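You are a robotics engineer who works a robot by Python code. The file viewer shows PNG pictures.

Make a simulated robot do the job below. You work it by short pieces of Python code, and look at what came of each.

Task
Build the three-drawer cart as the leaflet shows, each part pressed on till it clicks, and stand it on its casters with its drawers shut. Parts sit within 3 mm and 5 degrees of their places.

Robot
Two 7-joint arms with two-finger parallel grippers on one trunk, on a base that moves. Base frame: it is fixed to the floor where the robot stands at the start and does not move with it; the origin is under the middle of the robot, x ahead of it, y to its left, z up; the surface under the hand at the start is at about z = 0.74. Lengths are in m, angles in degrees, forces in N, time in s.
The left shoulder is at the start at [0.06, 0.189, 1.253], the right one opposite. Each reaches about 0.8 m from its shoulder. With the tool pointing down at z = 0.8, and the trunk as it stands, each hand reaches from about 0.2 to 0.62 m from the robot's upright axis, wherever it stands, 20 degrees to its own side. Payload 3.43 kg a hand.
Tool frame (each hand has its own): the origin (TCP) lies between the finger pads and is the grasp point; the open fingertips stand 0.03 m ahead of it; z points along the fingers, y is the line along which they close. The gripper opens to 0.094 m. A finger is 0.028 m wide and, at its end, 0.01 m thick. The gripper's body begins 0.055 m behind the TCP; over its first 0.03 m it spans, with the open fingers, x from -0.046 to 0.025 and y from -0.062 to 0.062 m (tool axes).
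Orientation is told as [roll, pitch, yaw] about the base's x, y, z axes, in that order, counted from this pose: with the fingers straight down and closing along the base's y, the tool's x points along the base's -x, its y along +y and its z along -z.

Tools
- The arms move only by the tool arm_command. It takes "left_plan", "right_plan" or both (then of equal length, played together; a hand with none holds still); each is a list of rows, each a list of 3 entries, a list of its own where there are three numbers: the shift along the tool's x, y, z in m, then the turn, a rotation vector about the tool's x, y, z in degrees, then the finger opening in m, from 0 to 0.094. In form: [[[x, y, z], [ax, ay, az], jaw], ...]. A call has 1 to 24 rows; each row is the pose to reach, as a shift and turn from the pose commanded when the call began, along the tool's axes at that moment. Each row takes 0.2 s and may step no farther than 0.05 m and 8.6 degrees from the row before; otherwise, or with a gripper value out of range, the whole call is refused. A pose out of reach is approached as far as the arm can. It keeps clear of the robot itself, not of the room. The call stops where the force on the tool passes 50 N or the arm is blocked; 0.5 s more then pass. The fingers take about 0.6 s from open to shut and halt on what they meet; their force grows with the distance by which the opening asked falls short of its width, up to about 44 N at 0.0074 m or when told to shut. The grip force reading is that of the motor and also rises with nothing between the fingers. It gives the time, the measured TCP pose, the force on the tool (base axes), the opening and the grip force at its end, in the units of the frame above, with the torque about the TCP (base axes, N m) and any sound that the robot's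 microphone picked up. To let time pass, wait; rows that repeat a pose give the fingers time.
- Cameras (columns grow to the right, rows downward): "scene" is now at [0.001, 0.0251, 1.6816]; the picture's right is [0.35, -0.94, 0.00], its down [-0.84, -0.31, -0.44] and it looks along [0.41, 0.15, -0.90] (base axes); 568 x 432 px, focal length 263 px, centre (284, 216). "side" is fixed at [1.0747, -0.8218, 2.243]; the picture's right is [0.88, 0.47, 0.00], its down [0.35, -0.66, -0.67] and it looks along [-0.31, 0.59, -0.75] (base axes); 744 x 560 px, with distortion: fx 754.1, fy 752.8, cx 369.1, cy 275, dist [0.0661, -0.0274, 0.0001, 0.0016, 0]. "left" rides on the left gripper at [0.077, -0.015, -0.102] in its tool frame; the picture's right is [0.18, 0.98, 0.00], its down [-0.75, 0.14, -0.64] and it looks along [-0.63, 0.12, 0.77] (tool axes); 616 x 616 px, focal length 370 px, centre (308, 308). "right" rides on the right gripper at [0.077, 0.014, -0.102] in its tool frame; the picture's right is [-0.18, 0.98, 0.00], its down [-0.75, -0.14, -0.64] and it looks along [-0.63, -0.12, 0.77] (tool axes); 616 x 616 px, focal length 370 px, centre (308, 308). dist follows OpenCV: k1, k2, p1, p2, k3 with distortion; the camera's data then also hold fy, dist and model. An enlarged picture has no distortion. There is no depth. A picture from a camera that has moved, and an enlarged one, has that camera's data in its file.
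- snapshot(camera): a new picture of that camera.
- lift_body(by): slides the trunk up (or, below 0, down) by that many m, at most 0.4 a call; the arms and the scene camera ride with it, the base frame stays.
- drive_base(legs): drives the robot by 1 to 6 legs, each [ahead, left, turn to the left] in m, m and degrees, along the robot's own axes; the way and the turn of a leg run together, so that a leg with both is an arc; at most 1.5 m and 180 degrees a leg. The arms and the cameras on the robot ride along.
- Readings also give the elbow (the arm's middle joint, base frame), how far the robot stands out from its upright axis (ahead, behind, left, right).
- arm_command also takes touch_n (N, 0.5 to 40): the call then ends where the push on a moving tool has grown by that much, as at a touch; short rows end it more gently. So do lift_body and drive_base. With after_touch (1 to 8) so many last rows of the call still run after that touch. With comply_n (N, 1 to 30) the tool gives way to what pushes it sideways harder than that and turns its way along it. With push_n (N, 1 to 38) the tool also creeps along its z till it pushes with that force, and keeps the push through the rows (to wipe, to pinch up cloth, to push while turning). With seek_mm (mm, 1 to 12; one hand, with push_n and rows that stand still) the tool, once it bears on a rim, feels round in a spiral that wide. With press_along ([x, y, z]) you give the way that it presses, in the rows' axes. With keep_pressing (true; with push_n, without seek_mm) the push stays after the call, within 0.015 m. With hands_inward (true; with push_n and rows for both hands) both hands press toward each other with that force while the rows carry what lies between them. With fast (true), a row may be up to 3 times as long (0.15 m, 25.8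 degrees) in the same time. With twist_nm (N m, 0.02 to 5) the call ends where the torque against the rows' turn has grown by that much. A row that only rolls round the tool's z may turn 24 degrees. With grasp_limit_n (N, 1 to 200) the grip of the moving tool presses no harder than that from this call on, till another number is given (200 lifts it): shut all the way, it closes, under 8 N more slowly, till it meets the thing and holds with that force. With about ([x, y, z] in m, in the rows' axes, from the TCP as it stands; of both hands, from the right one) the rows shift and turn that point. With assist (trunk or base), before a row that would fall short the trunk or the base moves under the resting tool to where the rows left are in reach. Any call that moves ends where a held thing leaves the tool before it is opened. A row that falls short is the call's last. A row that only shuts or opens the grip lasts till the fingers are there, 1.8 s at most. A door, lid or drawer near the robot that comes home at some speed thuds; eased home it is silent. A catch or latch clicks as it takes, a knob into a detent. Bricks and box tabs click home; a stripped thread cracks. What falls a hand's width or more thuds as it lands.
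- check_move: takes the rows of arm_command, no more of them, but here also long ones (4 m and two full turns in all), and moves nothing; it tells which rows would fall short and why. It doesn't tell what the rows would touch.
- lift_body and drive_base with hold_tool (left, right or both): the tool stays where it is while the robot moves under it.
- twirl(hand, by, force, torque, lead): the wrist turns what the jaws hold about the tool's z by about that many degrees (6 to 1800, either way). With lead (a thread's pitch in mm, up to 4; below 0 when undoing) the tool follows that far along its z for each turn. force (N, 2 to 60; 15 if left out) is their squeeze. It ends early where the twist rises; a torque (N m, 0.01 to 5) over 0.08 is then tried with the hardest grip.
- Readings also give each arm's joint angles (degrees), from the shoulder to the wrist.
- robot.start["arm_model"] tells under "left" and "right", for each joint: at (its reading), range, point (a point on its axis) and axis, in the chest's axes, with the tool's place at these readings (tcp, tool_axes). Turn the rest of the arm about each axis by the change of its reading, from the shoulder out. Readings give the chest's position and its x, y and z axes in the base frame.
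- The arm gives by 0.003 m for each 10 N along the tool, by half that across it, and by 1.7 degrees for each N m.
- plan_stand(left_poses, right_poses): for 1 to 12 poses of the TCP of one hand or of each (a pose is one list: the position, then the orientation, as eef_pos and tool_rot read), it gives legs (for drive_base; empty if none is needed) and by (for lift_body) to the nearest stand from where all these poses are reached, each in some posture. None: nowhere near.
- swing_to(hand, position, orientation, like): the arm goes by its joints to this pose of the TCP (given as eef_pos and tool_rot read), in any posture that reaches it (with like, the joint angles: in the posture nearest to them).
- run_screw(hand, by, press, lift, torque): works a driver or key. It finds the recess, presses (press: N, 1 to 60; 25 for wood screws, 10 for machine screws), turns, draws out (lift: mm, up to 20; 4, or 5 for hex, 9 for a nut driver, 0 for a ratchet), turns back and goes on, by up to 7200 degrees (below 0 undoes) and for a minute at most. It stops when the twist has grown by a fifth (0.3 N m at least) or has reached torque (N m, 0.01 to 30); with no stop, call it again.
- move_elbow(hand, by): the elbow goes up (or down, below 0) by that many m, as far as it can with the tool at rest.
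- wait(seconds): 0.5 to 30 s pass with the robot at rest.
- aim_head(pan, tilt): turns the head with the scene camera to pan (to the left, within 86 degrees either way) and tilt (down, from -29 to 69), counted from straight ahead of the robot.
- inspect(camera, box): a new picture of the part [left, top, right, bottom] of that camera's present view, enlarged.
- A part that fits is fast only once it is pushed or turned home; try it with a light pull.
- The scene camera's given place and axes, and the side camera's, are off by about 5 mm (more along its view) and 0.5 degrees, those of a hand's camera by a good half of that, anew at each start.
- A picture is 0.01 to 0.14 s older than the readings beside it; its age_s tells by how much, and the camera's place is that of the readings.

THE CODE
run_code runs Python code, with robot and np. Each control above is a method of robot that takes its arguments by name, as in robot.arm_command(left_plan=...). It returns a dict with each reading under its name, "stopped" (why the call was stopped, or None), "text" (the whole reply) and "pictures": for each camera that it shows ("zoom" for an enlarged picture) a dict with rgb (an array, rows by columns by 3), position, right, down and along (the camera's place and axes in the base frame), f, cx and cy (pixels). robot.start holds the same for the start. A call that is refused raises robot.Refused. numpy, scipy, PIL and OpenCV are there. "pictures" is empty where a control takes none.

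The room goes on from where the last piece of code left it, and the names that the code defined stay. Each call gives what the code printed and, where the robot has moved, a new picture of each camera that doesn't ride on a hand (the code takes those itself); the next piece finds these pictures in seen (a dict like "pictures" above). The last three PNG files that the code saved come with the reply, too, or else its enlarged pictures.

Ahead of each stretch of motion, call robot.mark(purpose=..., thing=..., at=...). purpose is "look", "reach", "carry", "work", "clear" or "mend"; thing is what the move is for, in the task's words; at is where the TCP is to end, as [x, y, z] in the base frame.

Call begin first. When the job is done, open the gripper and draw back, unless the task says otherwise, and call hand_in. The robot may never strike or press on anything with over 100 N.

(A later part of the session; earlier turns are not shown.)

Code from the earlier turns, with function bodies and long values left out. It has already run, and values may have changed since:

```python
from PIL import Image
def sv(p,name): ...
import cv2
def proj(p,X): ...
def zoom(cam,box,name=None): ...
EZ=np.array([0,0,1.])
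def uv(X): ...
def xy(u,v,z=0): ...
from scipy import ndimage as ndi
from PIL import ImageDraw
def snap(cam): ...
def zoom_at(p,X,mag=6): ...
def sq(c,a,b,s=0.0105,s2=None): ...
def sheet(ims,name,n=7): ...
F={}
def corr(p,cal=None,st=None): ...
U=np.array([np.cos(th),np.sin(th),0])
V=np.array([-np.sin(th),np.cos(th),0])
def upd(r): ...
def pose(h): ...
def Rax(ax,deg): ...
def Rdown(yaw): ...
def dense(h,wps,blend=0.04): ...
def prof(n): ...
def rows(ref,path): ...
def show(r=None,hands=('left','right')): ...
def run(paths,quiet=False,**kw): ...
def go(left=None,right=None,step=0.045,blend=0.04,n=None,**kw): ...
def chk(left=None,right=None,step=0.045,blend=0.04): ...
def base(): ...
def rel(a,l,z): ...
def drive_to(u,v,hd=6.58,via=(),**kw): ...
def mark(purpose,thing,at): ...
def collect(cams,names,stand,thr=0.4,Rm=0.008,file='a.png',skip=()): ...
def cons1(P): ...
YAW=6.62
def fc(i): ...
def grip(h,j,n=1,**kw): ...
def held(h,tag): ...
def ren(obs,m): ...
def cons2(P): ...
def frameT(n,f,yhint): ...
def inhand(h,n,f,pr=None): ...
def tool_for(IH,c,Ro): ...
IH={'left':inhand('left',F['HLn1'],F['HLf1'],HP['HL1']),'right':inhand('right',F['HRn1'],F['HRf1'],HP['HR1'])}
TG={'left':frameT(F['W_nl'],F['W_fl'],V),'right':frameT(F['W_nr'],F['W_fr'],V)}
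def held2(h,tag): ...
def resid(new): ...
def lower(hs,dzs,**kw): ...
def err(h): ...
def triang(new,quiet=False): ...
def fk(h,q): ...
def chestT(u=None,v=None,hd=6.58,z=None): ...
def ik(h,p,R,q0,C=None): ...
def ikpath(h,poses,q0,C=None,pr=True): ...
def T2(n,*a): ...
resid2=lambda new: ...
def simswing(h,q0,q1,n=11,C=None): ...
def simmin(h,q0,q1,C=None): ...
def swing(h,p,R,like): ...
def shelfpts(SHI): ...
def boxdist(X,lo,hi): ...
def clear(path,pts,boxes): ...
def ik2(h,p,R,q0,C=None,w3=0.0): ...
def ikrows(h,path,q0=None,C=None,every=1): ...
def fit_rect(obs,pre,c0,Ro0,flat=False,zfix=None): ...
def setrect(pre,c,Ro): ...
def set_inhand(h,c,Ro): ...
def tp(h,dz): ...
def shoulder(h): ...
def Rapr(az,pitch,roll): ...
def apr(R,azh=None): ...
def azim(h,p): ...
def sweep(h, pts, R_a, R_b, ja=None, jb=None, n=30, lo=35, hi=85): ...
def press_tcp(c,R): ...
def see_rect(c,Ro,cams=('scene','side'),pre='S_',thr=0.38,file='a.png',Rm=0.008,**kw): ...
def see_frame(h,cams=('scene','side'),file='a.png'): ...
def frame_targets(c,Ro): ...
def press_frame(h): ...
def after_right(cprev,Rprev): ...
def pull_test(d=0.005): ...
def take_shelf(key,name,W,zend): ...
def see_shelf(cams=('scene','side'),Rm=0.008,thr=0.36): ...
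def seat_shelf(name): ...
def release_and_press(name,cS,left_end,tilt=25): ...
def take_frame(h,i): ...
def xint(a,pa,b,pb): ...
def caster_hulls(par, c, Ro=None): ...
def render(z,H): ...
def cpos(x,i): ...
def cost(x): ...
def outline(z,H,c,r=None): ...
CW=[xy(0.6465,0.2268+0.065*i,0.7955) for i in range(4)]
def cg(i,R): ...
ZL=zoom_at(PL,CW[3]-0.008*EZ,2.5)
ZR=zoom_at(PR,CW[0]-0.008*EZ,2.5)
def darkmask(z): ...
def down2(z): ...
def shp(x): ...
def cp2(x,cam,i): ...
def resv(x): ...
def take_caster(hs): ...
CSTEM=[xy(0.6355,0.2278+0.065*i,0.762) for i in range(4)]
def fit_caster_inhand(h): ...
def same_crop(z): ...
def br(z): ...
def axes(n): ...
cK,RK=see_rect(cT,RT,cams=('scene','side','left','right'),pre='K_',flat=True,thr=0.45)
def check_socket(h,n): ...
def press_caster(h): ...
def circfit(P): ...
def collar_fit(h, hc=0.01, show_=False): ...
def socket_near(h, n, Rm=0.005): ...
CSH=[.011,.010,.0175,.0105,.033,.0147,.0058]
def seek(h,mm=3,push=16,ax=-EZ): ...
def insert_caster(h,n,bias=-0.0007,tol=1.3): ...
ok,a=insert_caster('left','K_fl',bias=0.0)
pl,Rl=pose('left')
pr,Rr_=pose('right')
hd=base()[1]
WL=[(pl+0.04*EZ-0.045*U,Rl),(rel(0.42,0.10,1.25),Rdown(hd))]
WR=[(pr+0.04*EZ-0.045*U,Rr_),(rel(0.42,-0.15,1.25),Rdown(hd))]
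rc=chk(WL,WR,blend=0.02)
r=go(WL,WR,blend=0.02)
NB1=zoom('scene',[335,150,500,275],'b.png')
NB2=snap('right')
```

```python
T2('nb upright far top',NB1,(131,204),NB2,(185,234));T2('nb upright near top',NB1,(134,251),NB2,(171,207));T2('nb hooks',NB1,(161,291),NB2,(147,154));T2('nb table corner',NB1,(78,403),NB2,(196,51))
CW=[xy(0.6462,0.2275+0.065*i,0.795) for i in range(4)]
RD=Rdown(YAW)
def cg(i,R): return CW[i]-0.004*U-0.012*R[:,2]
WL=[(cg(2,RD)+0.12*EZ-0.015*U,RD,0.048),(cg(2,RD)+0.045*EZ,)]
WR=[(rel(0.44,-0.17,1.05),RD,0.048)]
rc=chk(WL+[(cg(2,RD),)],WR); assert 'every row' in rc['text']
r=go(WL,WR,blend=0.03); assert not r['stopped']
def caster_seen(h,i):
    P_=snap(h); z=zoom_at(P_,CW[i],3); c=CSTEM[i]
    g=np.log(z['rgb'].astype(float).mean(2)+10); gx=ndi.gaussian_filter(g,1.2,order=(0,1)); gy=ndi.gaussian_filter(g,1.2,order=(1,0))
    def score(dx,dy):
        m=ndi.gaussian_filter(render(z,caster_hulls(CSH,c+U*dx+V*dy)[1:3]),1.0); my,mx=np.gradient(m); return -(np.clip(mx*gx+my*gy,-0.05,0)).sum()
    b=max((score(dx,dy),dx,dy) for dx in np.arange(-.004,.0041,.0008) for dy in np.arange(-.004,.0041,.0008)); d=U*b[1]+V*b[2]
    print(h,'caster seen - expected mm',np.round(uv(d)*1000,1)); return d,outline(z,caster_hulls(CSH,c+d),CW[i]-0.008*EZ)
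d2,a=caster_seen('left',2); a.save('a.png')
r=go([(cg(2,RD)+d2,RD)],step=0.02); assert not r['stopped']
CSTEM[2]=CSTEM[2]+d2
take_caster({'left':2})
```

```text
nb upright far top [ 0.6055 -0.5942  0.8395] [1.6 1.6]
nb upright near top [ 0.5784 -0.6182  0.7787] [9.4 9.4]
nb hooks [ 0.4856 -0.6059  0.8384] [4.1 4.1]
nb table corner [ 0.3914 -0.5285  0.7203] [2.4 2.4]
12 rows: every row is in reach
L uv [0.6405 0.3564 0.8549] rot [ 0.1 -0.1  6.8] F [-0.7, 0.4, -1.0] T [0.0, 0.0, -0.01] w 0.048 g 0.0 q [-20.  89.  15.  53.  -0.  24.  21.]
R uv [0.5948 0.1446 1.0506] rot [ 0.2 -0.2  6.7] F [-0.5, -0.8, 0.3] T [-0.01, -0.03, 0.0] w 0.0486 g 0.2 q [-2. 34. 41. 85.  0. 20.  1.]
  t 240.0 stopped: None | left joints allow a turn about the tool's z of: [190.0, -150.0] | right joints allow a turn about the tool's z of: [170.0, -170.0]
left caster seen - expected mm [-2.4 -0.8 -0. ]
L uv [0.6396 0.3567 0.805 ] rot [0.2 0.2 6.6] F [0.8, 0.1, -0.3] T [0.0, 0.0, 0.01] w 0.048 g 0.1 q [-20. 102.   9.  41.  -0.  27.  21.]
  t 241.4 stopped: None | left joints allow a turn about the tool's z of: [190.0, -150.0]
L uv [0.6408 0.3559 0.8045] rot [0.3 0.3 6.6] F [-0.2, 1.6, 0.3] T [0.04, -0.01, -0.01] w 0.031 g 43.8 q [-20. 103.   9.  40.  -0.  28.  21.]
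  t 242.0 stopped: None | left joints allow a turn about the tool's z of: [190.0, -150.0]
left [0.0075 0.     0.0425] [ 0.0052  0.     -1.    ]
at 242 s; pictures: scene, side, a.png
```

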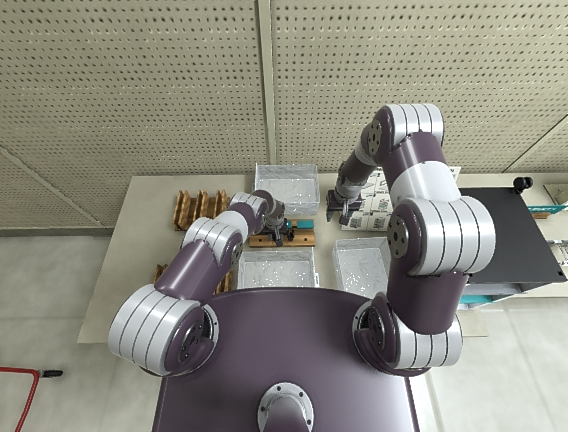

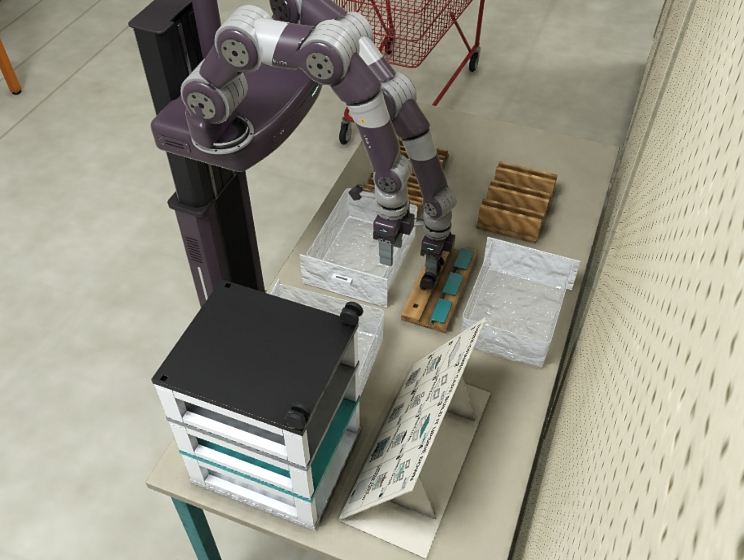

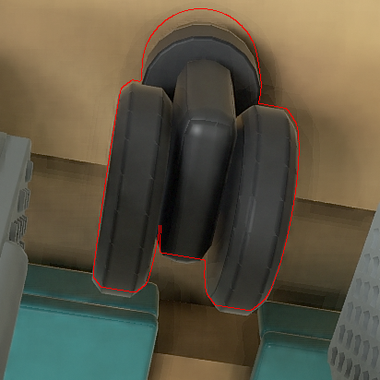

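```python
pl,Rl=pose('left');hd=base()[1]
mark('carry','caster',rel(0.40,0.125,1.25))
WL=[(pl+0.05*EZ,Rl),(rel(0.44,0.15,1.02),Rdown(hd)),(rel(0.40,0.125,1.25),)]
pr=pose('right')[0]
WR=[(pr-0.06*EZ+0.02*V,),(cg(1,RD)+0.13*EZ-0.015*U-0.01*V,RD),(cg(1,RD)+0.045*EZ,)]
rc=chk(WL,WR,blend=0.025); assert 'every row' in rc['text']
r=go(WL,WR,blend=0.025); assert not r['stopped']
mark('reach','caster',cg(1,RD))
d1,a=caster_seen('right',1)
r=go(None,[(cg(1,RD)+d1,RD)],step=0.02); assert not r['stopped']
CSTEM[1]=CSTEM[1]+d1
take_caster({'right':1})
pr,Rr_=pose('right')
mark('carry','casters',F['K_nr']+0.045*EZ)
r=go(None,[(pr+0.05*EZ,Rr_),(rel(0.44,-0.10,1.02),Rdown(hd)),(rel(0.40,-0.115,1.25),)],blend=0.025); assert not r['stopped']
drive_to(-0.07,-0.262)
i1=collar_fit('right');i2=collar_fit('left');sheet([a.resize((616,616)),i1,i2],'b.png')
```

```text
13 rows: every row is in reach
L uv [0.5622 0.4433 1.2497] rot [-0.4 -0.2  5.3] F [0.2, -0.3, -0.7] T [-0.01, -0.03, 0.01] w 0.031 g 43.8 q [-11.  12.  18. 109.   0.  40.  10.]
R uv [0.6433 0.2901 0.8496] rot [0.  0.2 6.6] F [-0.1, -0.4, -0.4] T [0.02, -0.02, 0.01] w 0.0486 g 0.0 q [-21.  88.  22.  40.   0.  29.  20.]
  t 245.1 stopped: None | left joints allow a turn about the tool's z of: [180.0, -160.0] | right joints allow a turn about the tool's z of: [150.0, -190.0]
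right caster seen - expected mm [ 0.  -0.8  0. ]
R uv [0.6426 0.2934 0.8078] rot [-0.1  0.   6.6] F [-0.4, -0.8, 0.4] T [0.01, -0.01, 0.0] w 0.0486 g 0.0 q [-21. 102.  15.  31.  -0.  32.  21.]
  t 246.3 stopped: None | right joints allow a turn about the tool's z of: [150.0, -190.0]
R uv [0.6427 0.2936 0.8078] rot [-0.2  0.2  6.6] F [-0.5, -0.1, 0.2] T [0.02, 0.0, 0.01] w 0.0312 g 43.2 q [-21. 102.  15.  30.  -0.  32.  21.]
  t 247.3 stopped: None | right joints allow a turn about the tool's z of: [150.0, -190.0]
right [0.007  0.     0.0458] [ 0.0035  0.     -1.    ]
R uv [0.5554 0.2001 1.2504] rot [ 0.2 -0.5  5.7] F [-0.4, -0.2, 0.4] T [0.0, 0.0, 0.01] w 0.0312 g 43.6 q [-12.   4.  31. 101.  -0.  43.  12.]
  t 250.4 stopped: None | right joints allow a turn about the tool's z of: [160.0, -180.0]
legs [[-0.226 -0.588  1.08 ]] -> base uv [-0.071  -0.2525  0.    ] 6.6
L uv [ 0.3307 -0.1324  1.2507] rot [-0.1 -0.3  5.9] F [0.0, 0.0, -0.2] T [0.0, 0.01, 0.03] w 0.031 g 44.2 q [-11.  12.  18. 109.   0.  41.  10.]
R uv [ 0.3275 -0.3757  1.25  ] rot [ 0.2 -0.5  6.3] F [-0.1, -0.2, -0.6] T [0.02, 0.0, 0.0] w 0.0312 g 43.9 q [-12.   4.  31. 101.   0.  43.  12.]
  t 253.7 stopped: None | 
right collar dx,dy mm [ 2.5 -1.4]
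left collar dx,dy mm [ 3.3 -1.4]
at 254 s; pictures: scene, side, b.png
```

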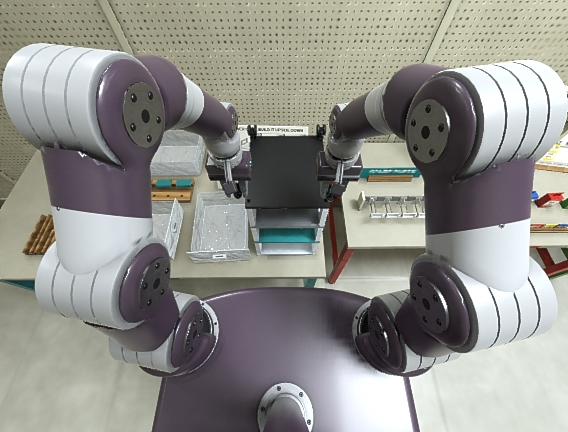

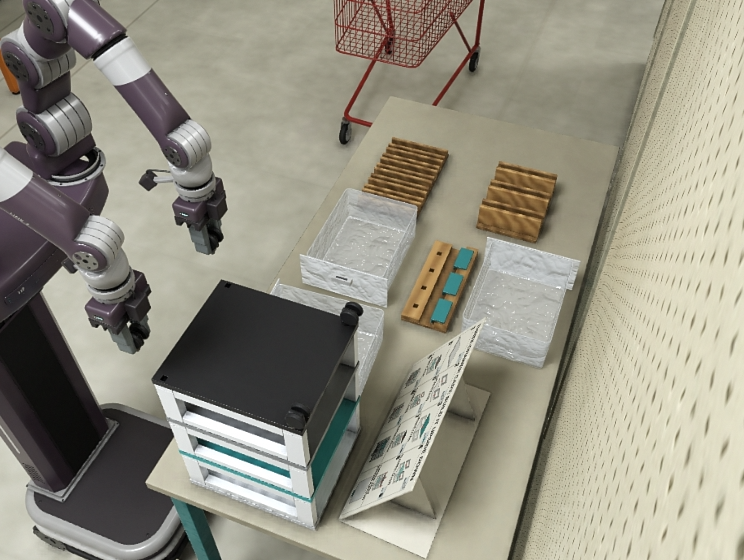

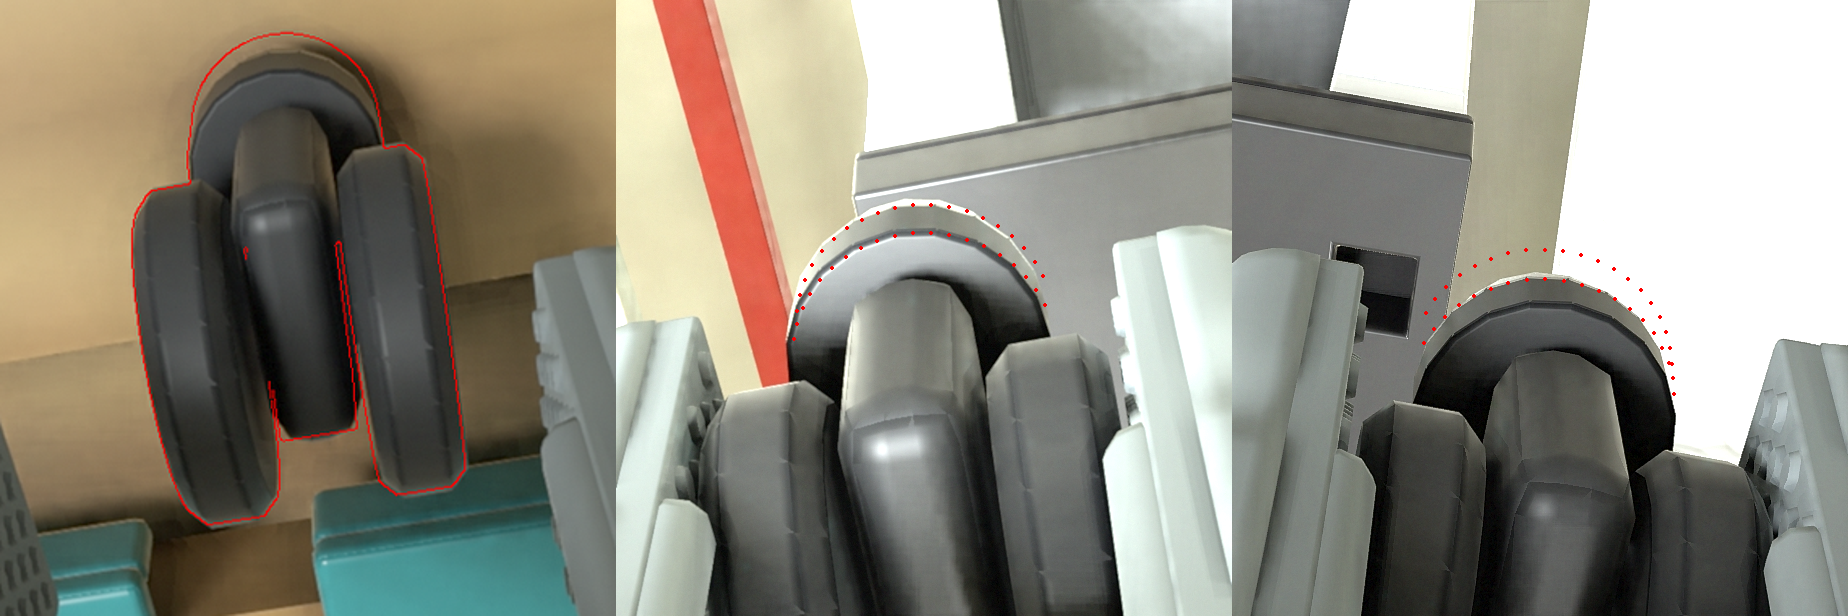

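```python
c,Ro=IH['left']; IH['left']=(c+0.0025*Ro[:,0]+0.001*Ro[:,1],Ro)
c,Ro=IH['right']; IH['right']=(c+0.0005*Ro[:,1],Ro)
i1=collar_fit('right');i2=collar_fit('left');sheet([i1,i2],'b.png'); print(IH['left'][0],IH['right'][0])
def overlay_casters(file='a.png',ns=(None,None)):
    ims=[]
    for h,n in zip(('right','left'),ns):
        p,R=pose(h); c=p+R@IH[h][0]; Ro=R@IH[h][1]
        for cam in('side','scene'):
            z=zoom_at(snap(cam),c+0.015*EZ,8); q=corr(z); a=np.clip((z['rgb'].astype(float)/200)**0.7*255,0,255).astype(np.uint8)
            px=proj(q,c+0.015*EZ)[0]; r_=int(0.04*z['f']/np.linalg.norm(c-z['position'])); k=600/(2*r_); o=np.array([int(px[0])-r_,int(px[1])-r_])
            im=Image.fromarray(a).crop((o[0],o[1],o[0]+2*r_,o[1]+2*r_)).resize((600,600),Image.LANCZOS); d=ImageDraw.Draw(im)
            for Hh in caster_hulls(CSH,c,Ro)[:3]:
                P=cv2.convexHull(((proj(q,Hh)-o)*k).astype(np.float32))[:,0]
                for P1 in P[::2]: d.ellipse([P1[0]-1,P1[1]-1,P1[0]+1,P1[1]+1],fill=(255,0,0))
            ims.append(im)
    sheet(ims,file,2)
overlay_casters()
```

```text
right collar dx,dy mm [ 0.1 -1.2]
left collar dx,dy mm [-0.1 -0.6]
[ 0.0018 -0.001   0.0425] [ 0.0044 -0.0021  0.0458]
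at 254 s; pictures: b.png, a.png
```

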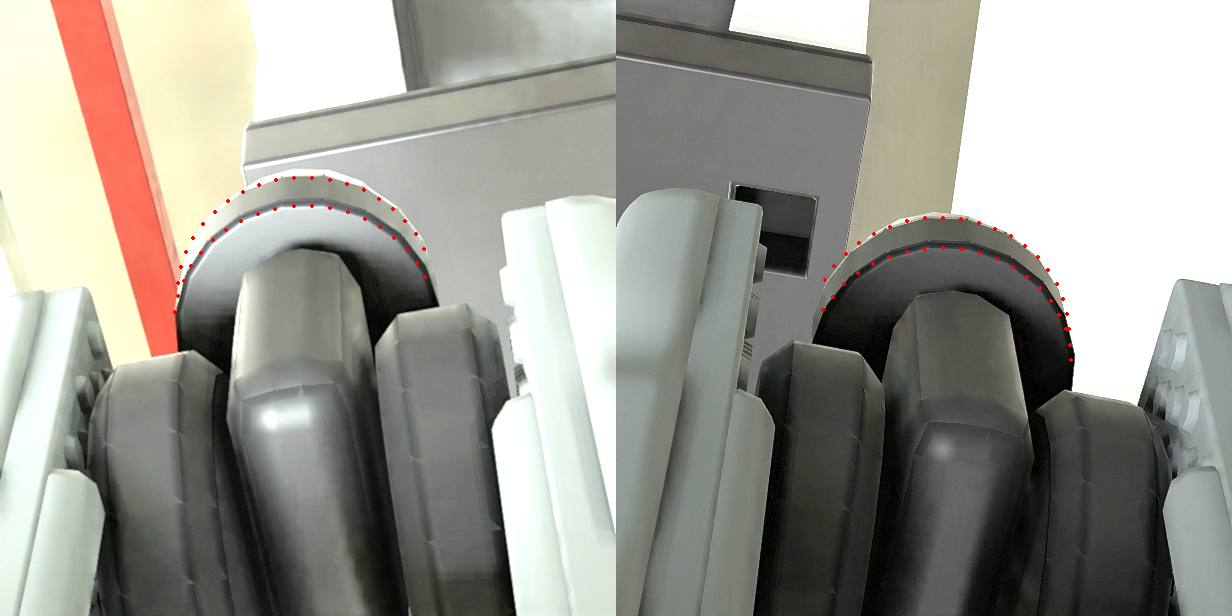

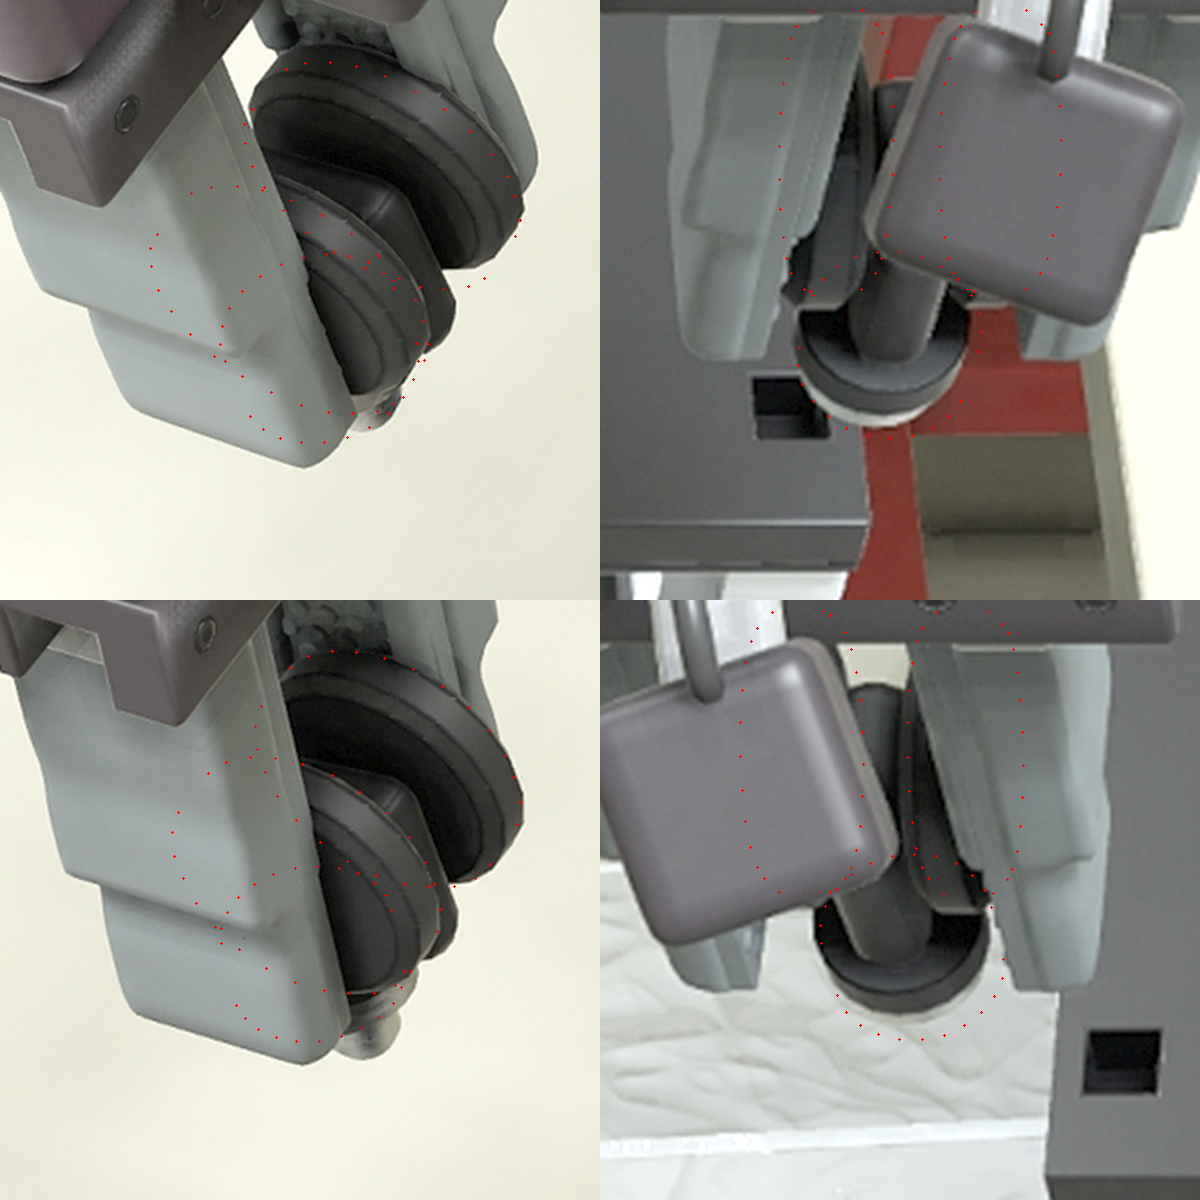

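```python
ims=[]
for h in('right','left'):
    p,R=pose(h); c=p+R@IH[h][0]; Ro=R@IH[h][1]
    z=zoom_at(snap('side'),c,14); q=corr(z); a=np.clip((z['rgb'].astype(float)/230)**1.0*255,0,255).astype(np.uint8)
    px=proj(q,c)[0]; r_=int(0.022*z['f']/np.linalg.norm(c-z['position'])); k=600/(2*r_); o=np.array([int(px[0])-r_,int(px[1])-r_])
    im=Image.fromarray(a).crop((o[0],o[1],o[0]+2*r_,o[1]+2*r_)).resize((600,600),Image.LANCZOS); d=ImageDraw.Draw(im)
    t=np.linspace(0,2*np.pi,36,endpoint=False)
    for rr,zz,col in((0.005,-0.008,(255,0,0)),(0.003,-0.011,(255,0,0)),(0.009,0.0,(0,0,255)),(0.011,0.005,(0,200,0))):
        for P1 in (proj(q,c+np.outer(rr*np.cos(t),Ro[:,0])+np.outer(rr*np.sin(t),Ro[:,1])+zz*Ro[:,2])-o)*k: d.ellipse([P1[0]-1,P1[1]-1,P1[0]+1,P1[1]+1],fill=col)
    print(h,'px per mm u,v,z',[np.round((proj(q,c+0.001*e)[0]-px)*k,1) for e in(U,V,EZ)])
    ims.append(im)
sheet(ims,'a.png')
```

```text
right px per mm u,v,z [array([12.3,  4.3]), array([  8. , -10.9]), array([-3.4, -8.5])]
left px per mm u,v,z [array([12.3,  3.7]), array([ 6.9, -9.4]), array([-2.3, -9.6])]
at 254 s; pictures: a.png
```

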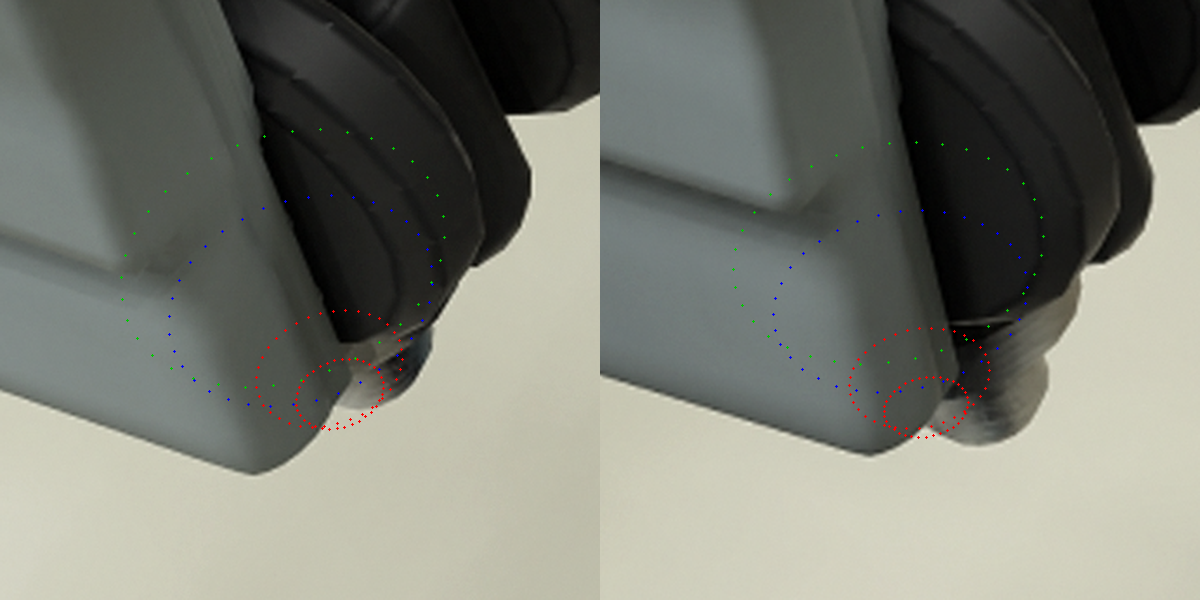

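```python
def draw_model(z,c,Ro,par,half=0.032,size=600,gam=0.6,mx=200):
    q=corr(z); a=np.clip((z['rgb'].astype(float)/mx)**gam*255,0,255).astype(np.uint8); cc=c+0.018*Ro[:,2]
    px=proj(q,cc)[0]; r_=int(half*z['f']/np.linalg.norm(c-z['position'])); k=size/(2*r_); o=np.array([int(px[0])-r_,int(px[1])-r_])
    im=Image.fromarray(a).crop((o[0],o[1],o[0]+2*r_,o[1]+2*r_)).resize((size,size),Image.LANCZOS); d=ImageDraw.Draw(im)
    t=np.linspace(0,2*np.pi,40,endpoint=False); rc,hc,rw,du,zw,wo,wi=par; C=[]
    for rr,zz,col in((0.005,-0.008,(255,0,0)),(0.003,-0.011,(255,0,0)),(0.009,0.0,(0,80,255)),(0.011,0.005,(0,220,0)),(0.011,0.010,(0,220,0))):
        C.append((np.stack([rr*np.cos(t),rr*np.sin(t),zz+0*t],1),col))
    for y in(-wo+0.002,wo-0.002): C.append((np.stack([du+rw*np.cos(t),y+0*t,zw+rw*np.sin(t)],1),(255,200,0)))
    for P,col in C:
        for P1 in (proj(q,c+P@Ro.T)-o)*k: d.ellipse([P1[0]-1.3,P1[1]-1.3,P1[0]+1.3,P1[1]+1.3],fill=col)
    return im
Ps=snap('side');ims=[]
for n in('K_fr','K_fl'): ims.append(draw_model(zoom_at(Ps,F[n]+0.018*EZ,9),F[n],RK,CSH))
for h in('right','left'):
    p,R=pose(h); c=p+R@IH[h][0]; Ro=R@IH[h][1]; ims.append(draw_model(zoom_at(Ps,c+0.018*EZ,9),c,Ro,CSH))
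for h in('right','left'):
    p,R=pose(h); c=p+R@IH[h][0]; Ro=R@IH[h][1]; ims.append(draw_model(zoom_at(snap(h),c+0.018*EZ,2.8),c,Ro,CSH))
sheet(ims,'a.png',2)
```

```text
at 254 s; pictures: a.png
```

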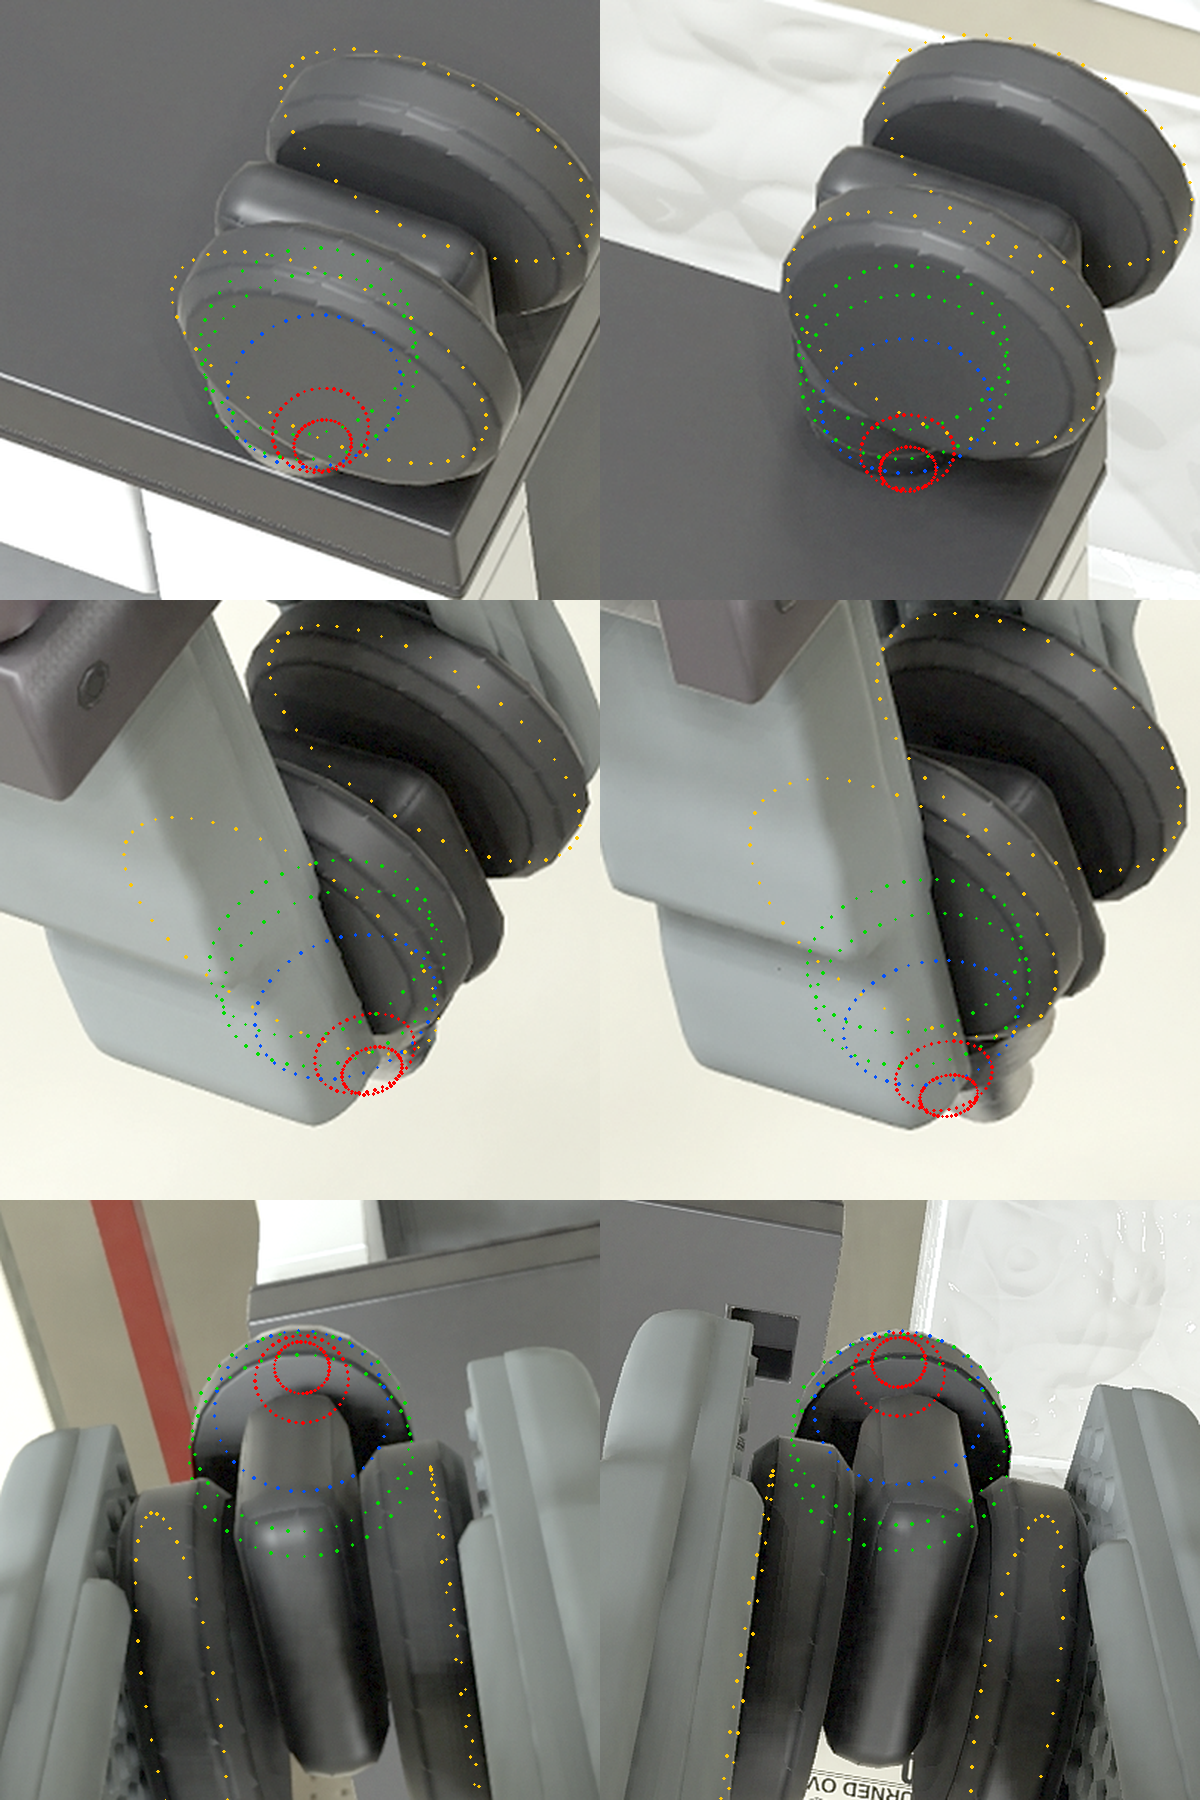

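```python
CSH=[.011,.010,.0175,.0105,.0325,.0147,.0058]
def caster_fit(h):
    P_=snap(h); p,R=pose(h); c0,Ro0=IH[h]; ax0=c0+Ro0@np.array([CSH[3],0,CSH[4]]); ax0[1]=-0.0007
    z=zoom_at(P_,p+R@(ax0+np.array([0,0,0.006])),2.6); q=corr(z)
    g=np.log(z['rgb'].astype(float).mean(2)+10); gx=ndi.gaussian_filter(g,1.2,order=(0,1)); gy=ndi.gaussian_filter(g,1.2,order=(1,0)); G=np.hypot(gx,gy)
    def posed(ax,ang):
        Ro=Rax([0,1,0],ang)@Ro0; return ax-Ro@np.array([CSH[3],0,CSH[4]]),Ro
    def wsc(dx):
        c,Ro=posed(ax0+np.array([dx,0,0]),0); m=ndi.gaussian_filter(render(z,caster_hulls(CSH,p+R@c,R@Ro)[1:3]),1.0); my,mx=np.gradient(m)
        w=np.abs(my)>np.abs(mx); return np.sqrt(-(np.clip((mx*gx+my*gy)*w,-0.05,0))).sum()
    dx=max((wsc(d),d) for d in np.arange(-.006,.0061,.0003))[1]; ax=ax0+np.array([dx,0,0]); t=np.radians(np.linspace(110,250,40))
    def csc(ang,dy):
        c,Ro=posed(ax+np.array([0,dy,0]),ang); s=0
        for r,zz in((0.0109,0.010),(0.011,0.0048)):
            P=proj(q,p+(c+np.stack([r*np.cos(t),r*np.sin(t),zz+0*t],1)@Ro.T)@R.T)-0.5; s+=np.sqrt(ndi.map_coordinates(G,[P[:,1],P[:,0]],order=1)).mean()*(1.5 if zz>0.008 else 1)
        return s
    cands=[]
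    for a in np.arange(-16,16.1,0.4):
        c,_=posed(ax,a)
        if abs((c+_[:,2]*0.01)[0]-(c0+Ro0[:,2]*0.01)[0])<0.0018: cands+=[(csc(a,dy),a,dy) for dy in np.arange(-.0008,.0009,.0002)]
    _,ang,dy=max(cands); IH[h]=posed(ax+np.array([0,dy,0]),ang); c,Ro=IH[h]
    print(h,'axle dx',round(dx*1000,1),'turn',round(ang,1),'seat in hand',c,'stem tilt to world',np.round(np.degrees(np.arcsin(-(R@Ro)[:,2]@U)),1))
    return draw_model(z,p+R@c,R@Ro,CSH)
ims=[caster_fit('right'),caster_fit('left')]
for h in('right','left'):
    p,R=pose(h); c=p+R@IH[h][0]; Ro=R@IH[h][1]; ims.append(draw_model(zoom_at(Ps,c+0.018*EZ,9),c,Ro,CSH))
sheet(ims,'a.png',2)
```

```text
right axle dx 1.8 turn -5.6 seat in hand [ 0.003  -0.0015  0.0467] stem tilt to world 6.3
left axle dx 2.7 turn -8.0 seat in hand [-0.0001 -0.0007  0.0436] stem tilt to world 8.6
at 254 s; pictures: a.png
```

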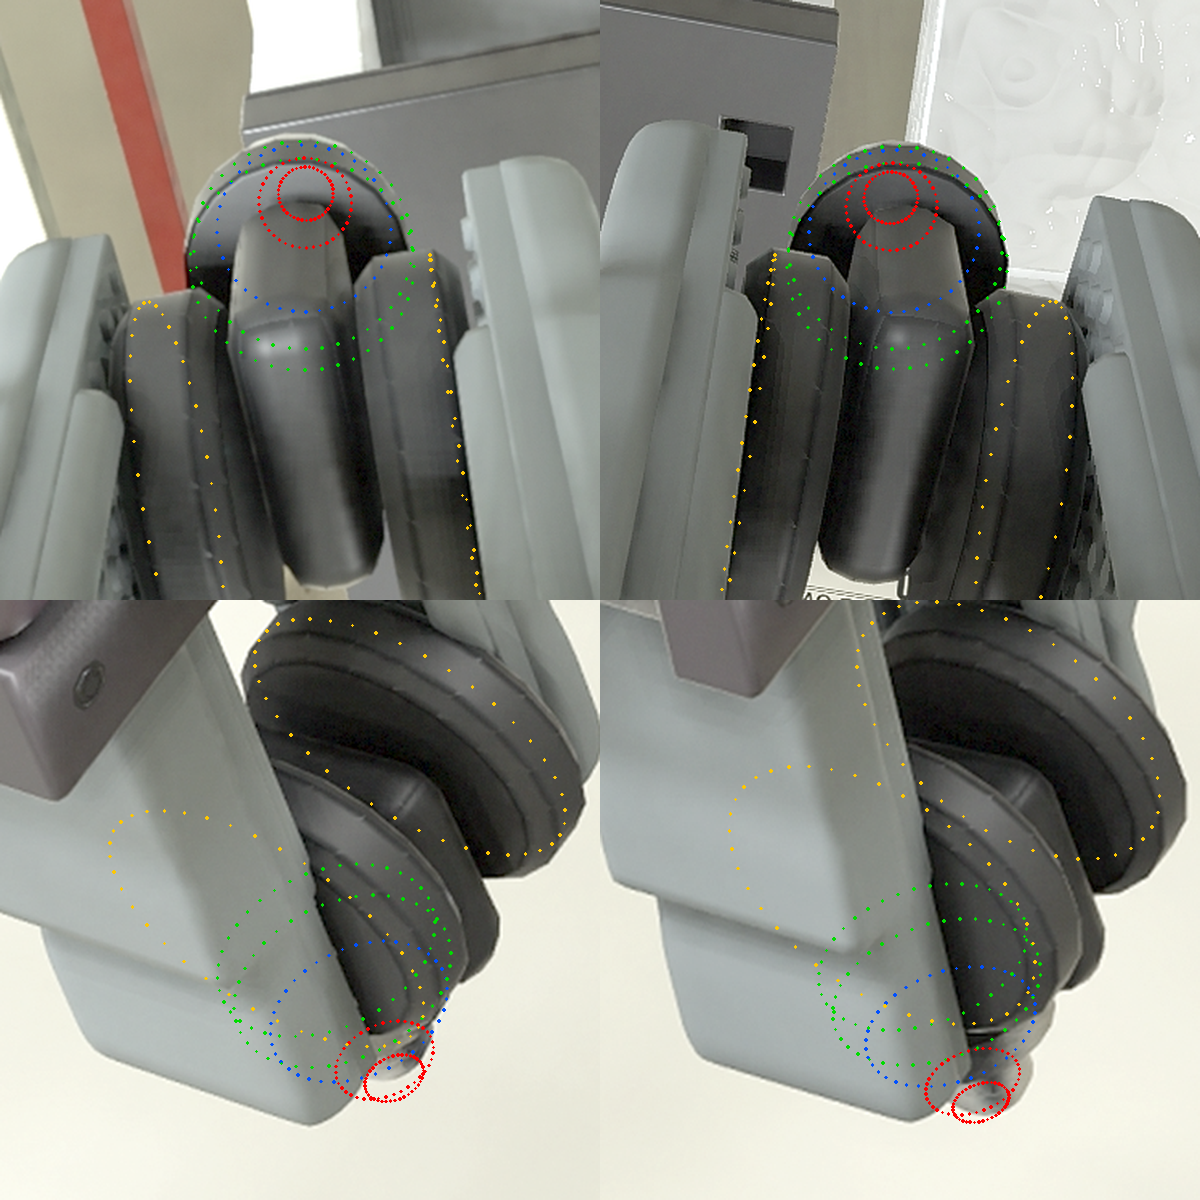

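```python
new=collect(['side'],['K_nl','K_nr'],0,thr=0.45); resid(new)
TG['left']=(F['K_nl'].copy(),RK);TG['right']=(F['K_nr'].copy(),RK)
WL=[tp('left',0.045),tp('left',0.022)];WR=[tp('right',0.045),tp('right',0.022)]
rc=chk(WL,WR,blend=0.015); assert 'every row' in rc['text']
mark('carry','casters',tp('left',0)[0])
r=go(WL,WR,step=0.03,blend=0.015); assert not r['stopped']
ims=[caster_fit('right'),caster_fit('left')]
ims+=[socket_near('right','K_nr',Rm=0.007).resize((600,600)),socket_near('left','K_nl',Rm=0.007).resize((600,600))]; err('right');err('left')
sheet(ims,'a.png',2)
```

```text
K_nl side fk [ 0.3639 -0.1458  1.1327] seen-fk mm [-0.4 -2.2]
K_nr side fk [ 0.3625 -0.3758  1.1327] seen-fk mm [ 0.8 -1.9]
2 rows: every row is in reach
L uv [ 0.3691 -0.1424  1.1994] rot [-0.1  8.1  6.5] F [-0.1, -0.4, -0.1] T [0.0, -0.02, 0.02] w 0.031 g 44.5 q [-11.  28.  17.  94.   2.  48.   9.]
R uv [ 0.3712 -0.3701  1.2001] rot [0.1 5.7 6.3] F [-1.0, -0.1, -0.2] T [-0.01, 0.01, 0.0] w 0.0312 g 43.8 q [-10.  21.  30.  88.   2.  47.   9.]
  t 255.1 stopped: None | left joints allow a turn about the tool's z of: [180.0, -160.0] | right joints allow a turn about the tool's z of: [160.0, -180.0]
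right axle dx 0.6 turn 2.4 seat in hand [ 0.005  -0.0015  0.0464] stem tilt to world -2.3
left axle dx 0.3 turn -0.8 seat in hand [-0.0003 -0.0011  0.0437] stem tilt to world 1.0
right socket score 0.26
left socket score 0.3
right err mm [-1.3  7.5 21.4] deg [0.11 2.3  0.06]
left err mm [-0.5  4.9 23.5] deg [-0.1  -1.    0.28]
at 255 s; pictures: scene, side, a.png
```

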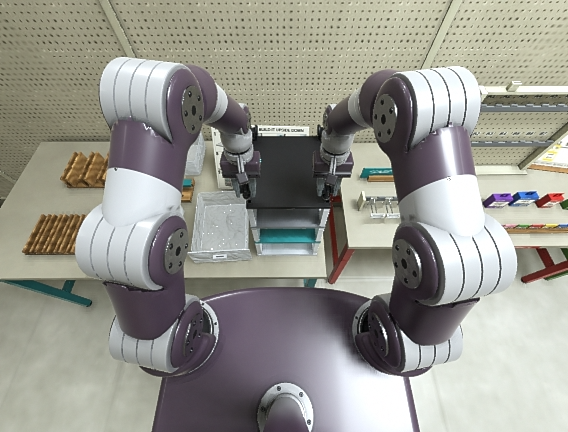

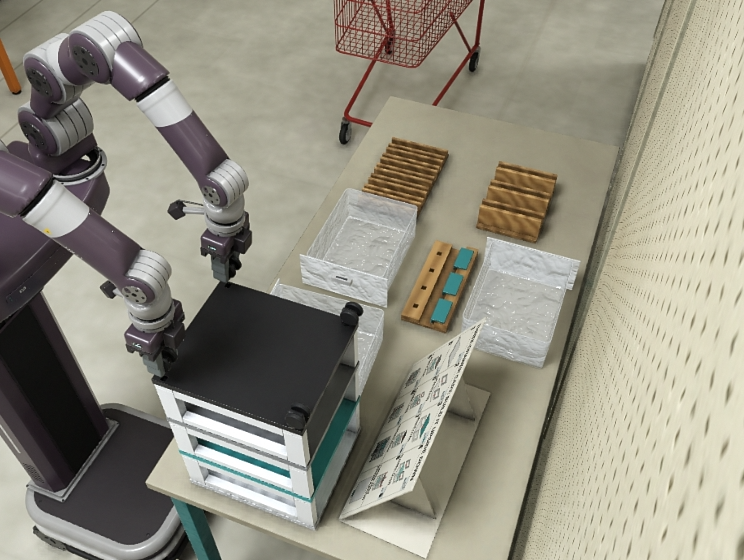

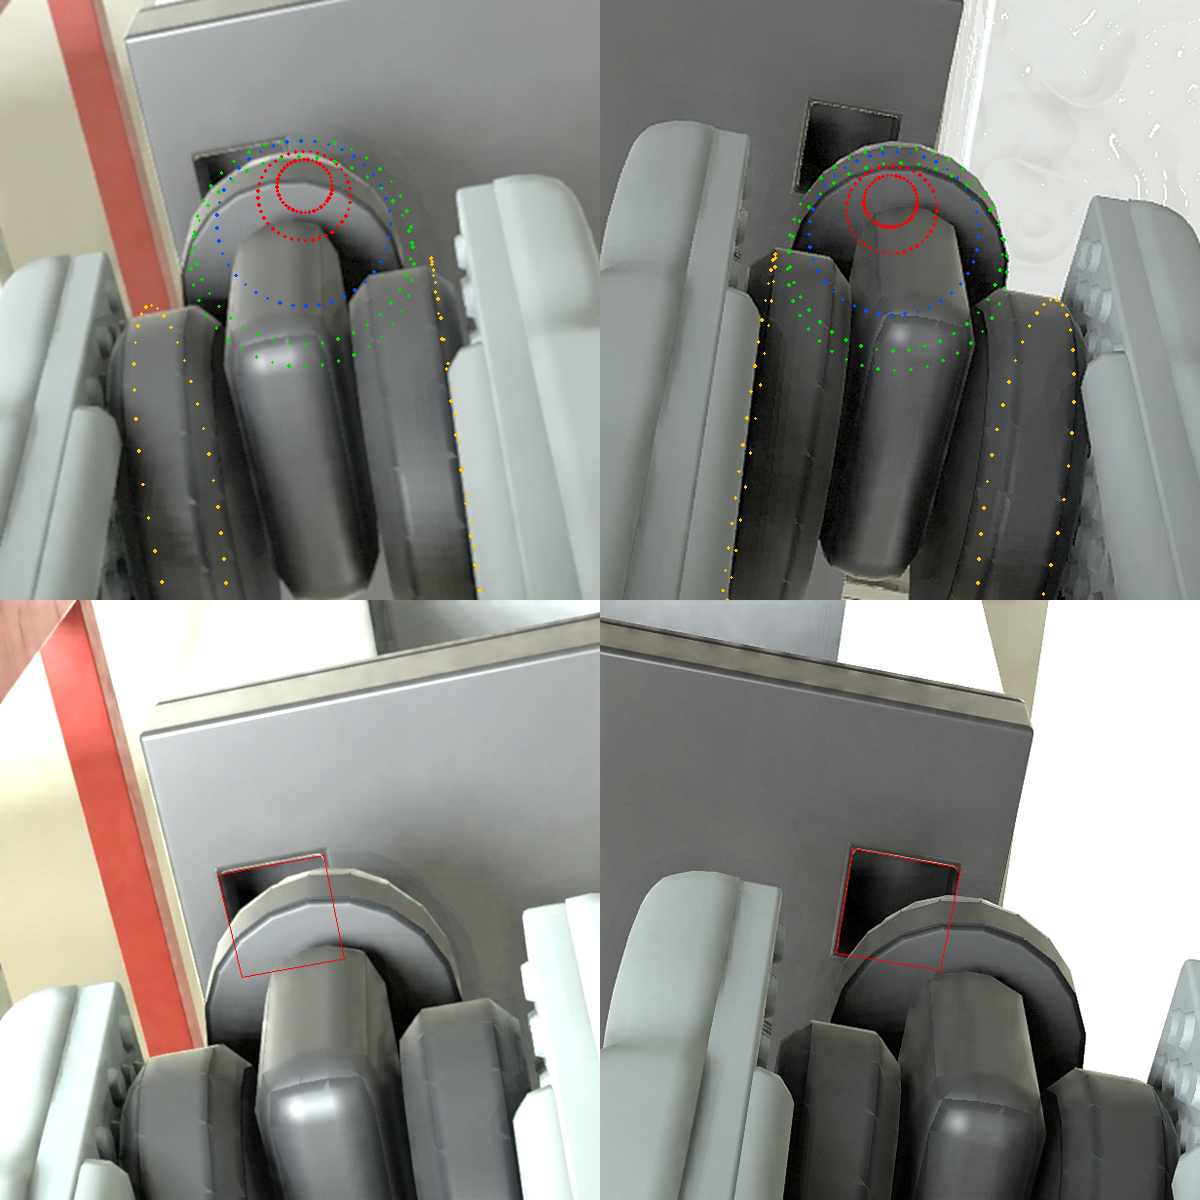

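```python
c,Ro=IH['right']; Ro=Rax([0,1,0],-2.9)@Ro; IH['right']=(np.array([0.0028,-0.0016,0.0467]),Ro)
a0=draw_model(zoom_at(snap('right'),pose('right')[0]+pose('right')[1]@np.array([0,0,0.03]),2.8),pose('right')[0]+pose('right')[1]@IH['right'][0],pose('right')[1]@IH['right'][1],CSH)
err('right');err('left')
r=lower(['left','right'],[0.019,0.0165]); assert not r['stopped']
def socket_by_corner(h,n):
    # the plate's near edge and side edge stay visible when the collar hides the socket
    sg=1 if n[-1]=='l' else -1; X=TG[h][0]; ex,ey=RK[:,0],RK[:,1]; cn=X-0.0195*ex+sg*0.0098*ey
    z=zoom_at(snap(h),X-0.012*ex,3.5); q=corr(z); s=0.0054
    a=Image.fromarray(np.clip((z['rgb'].astype(float)/130)**0.8*255,0,255).astype(np.uint8)); d=ImageDraw.Draw(a)
    for s_ in sq(X,ex,ey,0.0108)+[(cn,cn+0.02*ex),(cn,cn-sg*0.03*ey)]:
        A,B=proj(q,list(s_)); d.line([tuple(A),tuple(B)],fill=(255,0,0))
    return a
ims=[a0,socket_by_corner('right','K_nr').resize((600,600)),socket_by_corner('left','K_nl').resize((600,600))]; err('right');err('left')
sheet(ims,'a.png',3)
```

```text
right err mm [-1.4  7.4 21.3] deg [ 0.1  -0.6   0.06]
left err mm [-0.5  4.9 23.5] deg [-0.1  -1.    0.28]
L uv [ 0.3711 -0.1473  1.1914] rot [-0.2  9.2  5.9] F [0.5, 0.9, -1.0] T [0.03, 0.03, 0.0] w 0.031 g 44.0 q [-11.  30.  17.  93.   2.  49.   9.]
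R uv [ 0.3724 -0.3792  1.1964] rot [-0.3  6.5  6.3] F [0.8, 0.2, -0.3] T [0.03, -0.01, 0.0] w 0.0312 g 44.1 q [-9. 22. 30. 88.  1. 48.  9.]
  t 256.5 stopped: None | left joints allow a turn about the tool's z of: [180.0, -160.0] | right joints allow a turn about the tool's z of: [160.0, -180.0]
right err mm [-0.3 -1.7 17.6] deg [-0.3  0.2  0.1]
left err mm [ 1.5  0.1 15.5] deg [-0.2  0.1 -0.3]
at 257 s; pictures: scene, side, a.png
```

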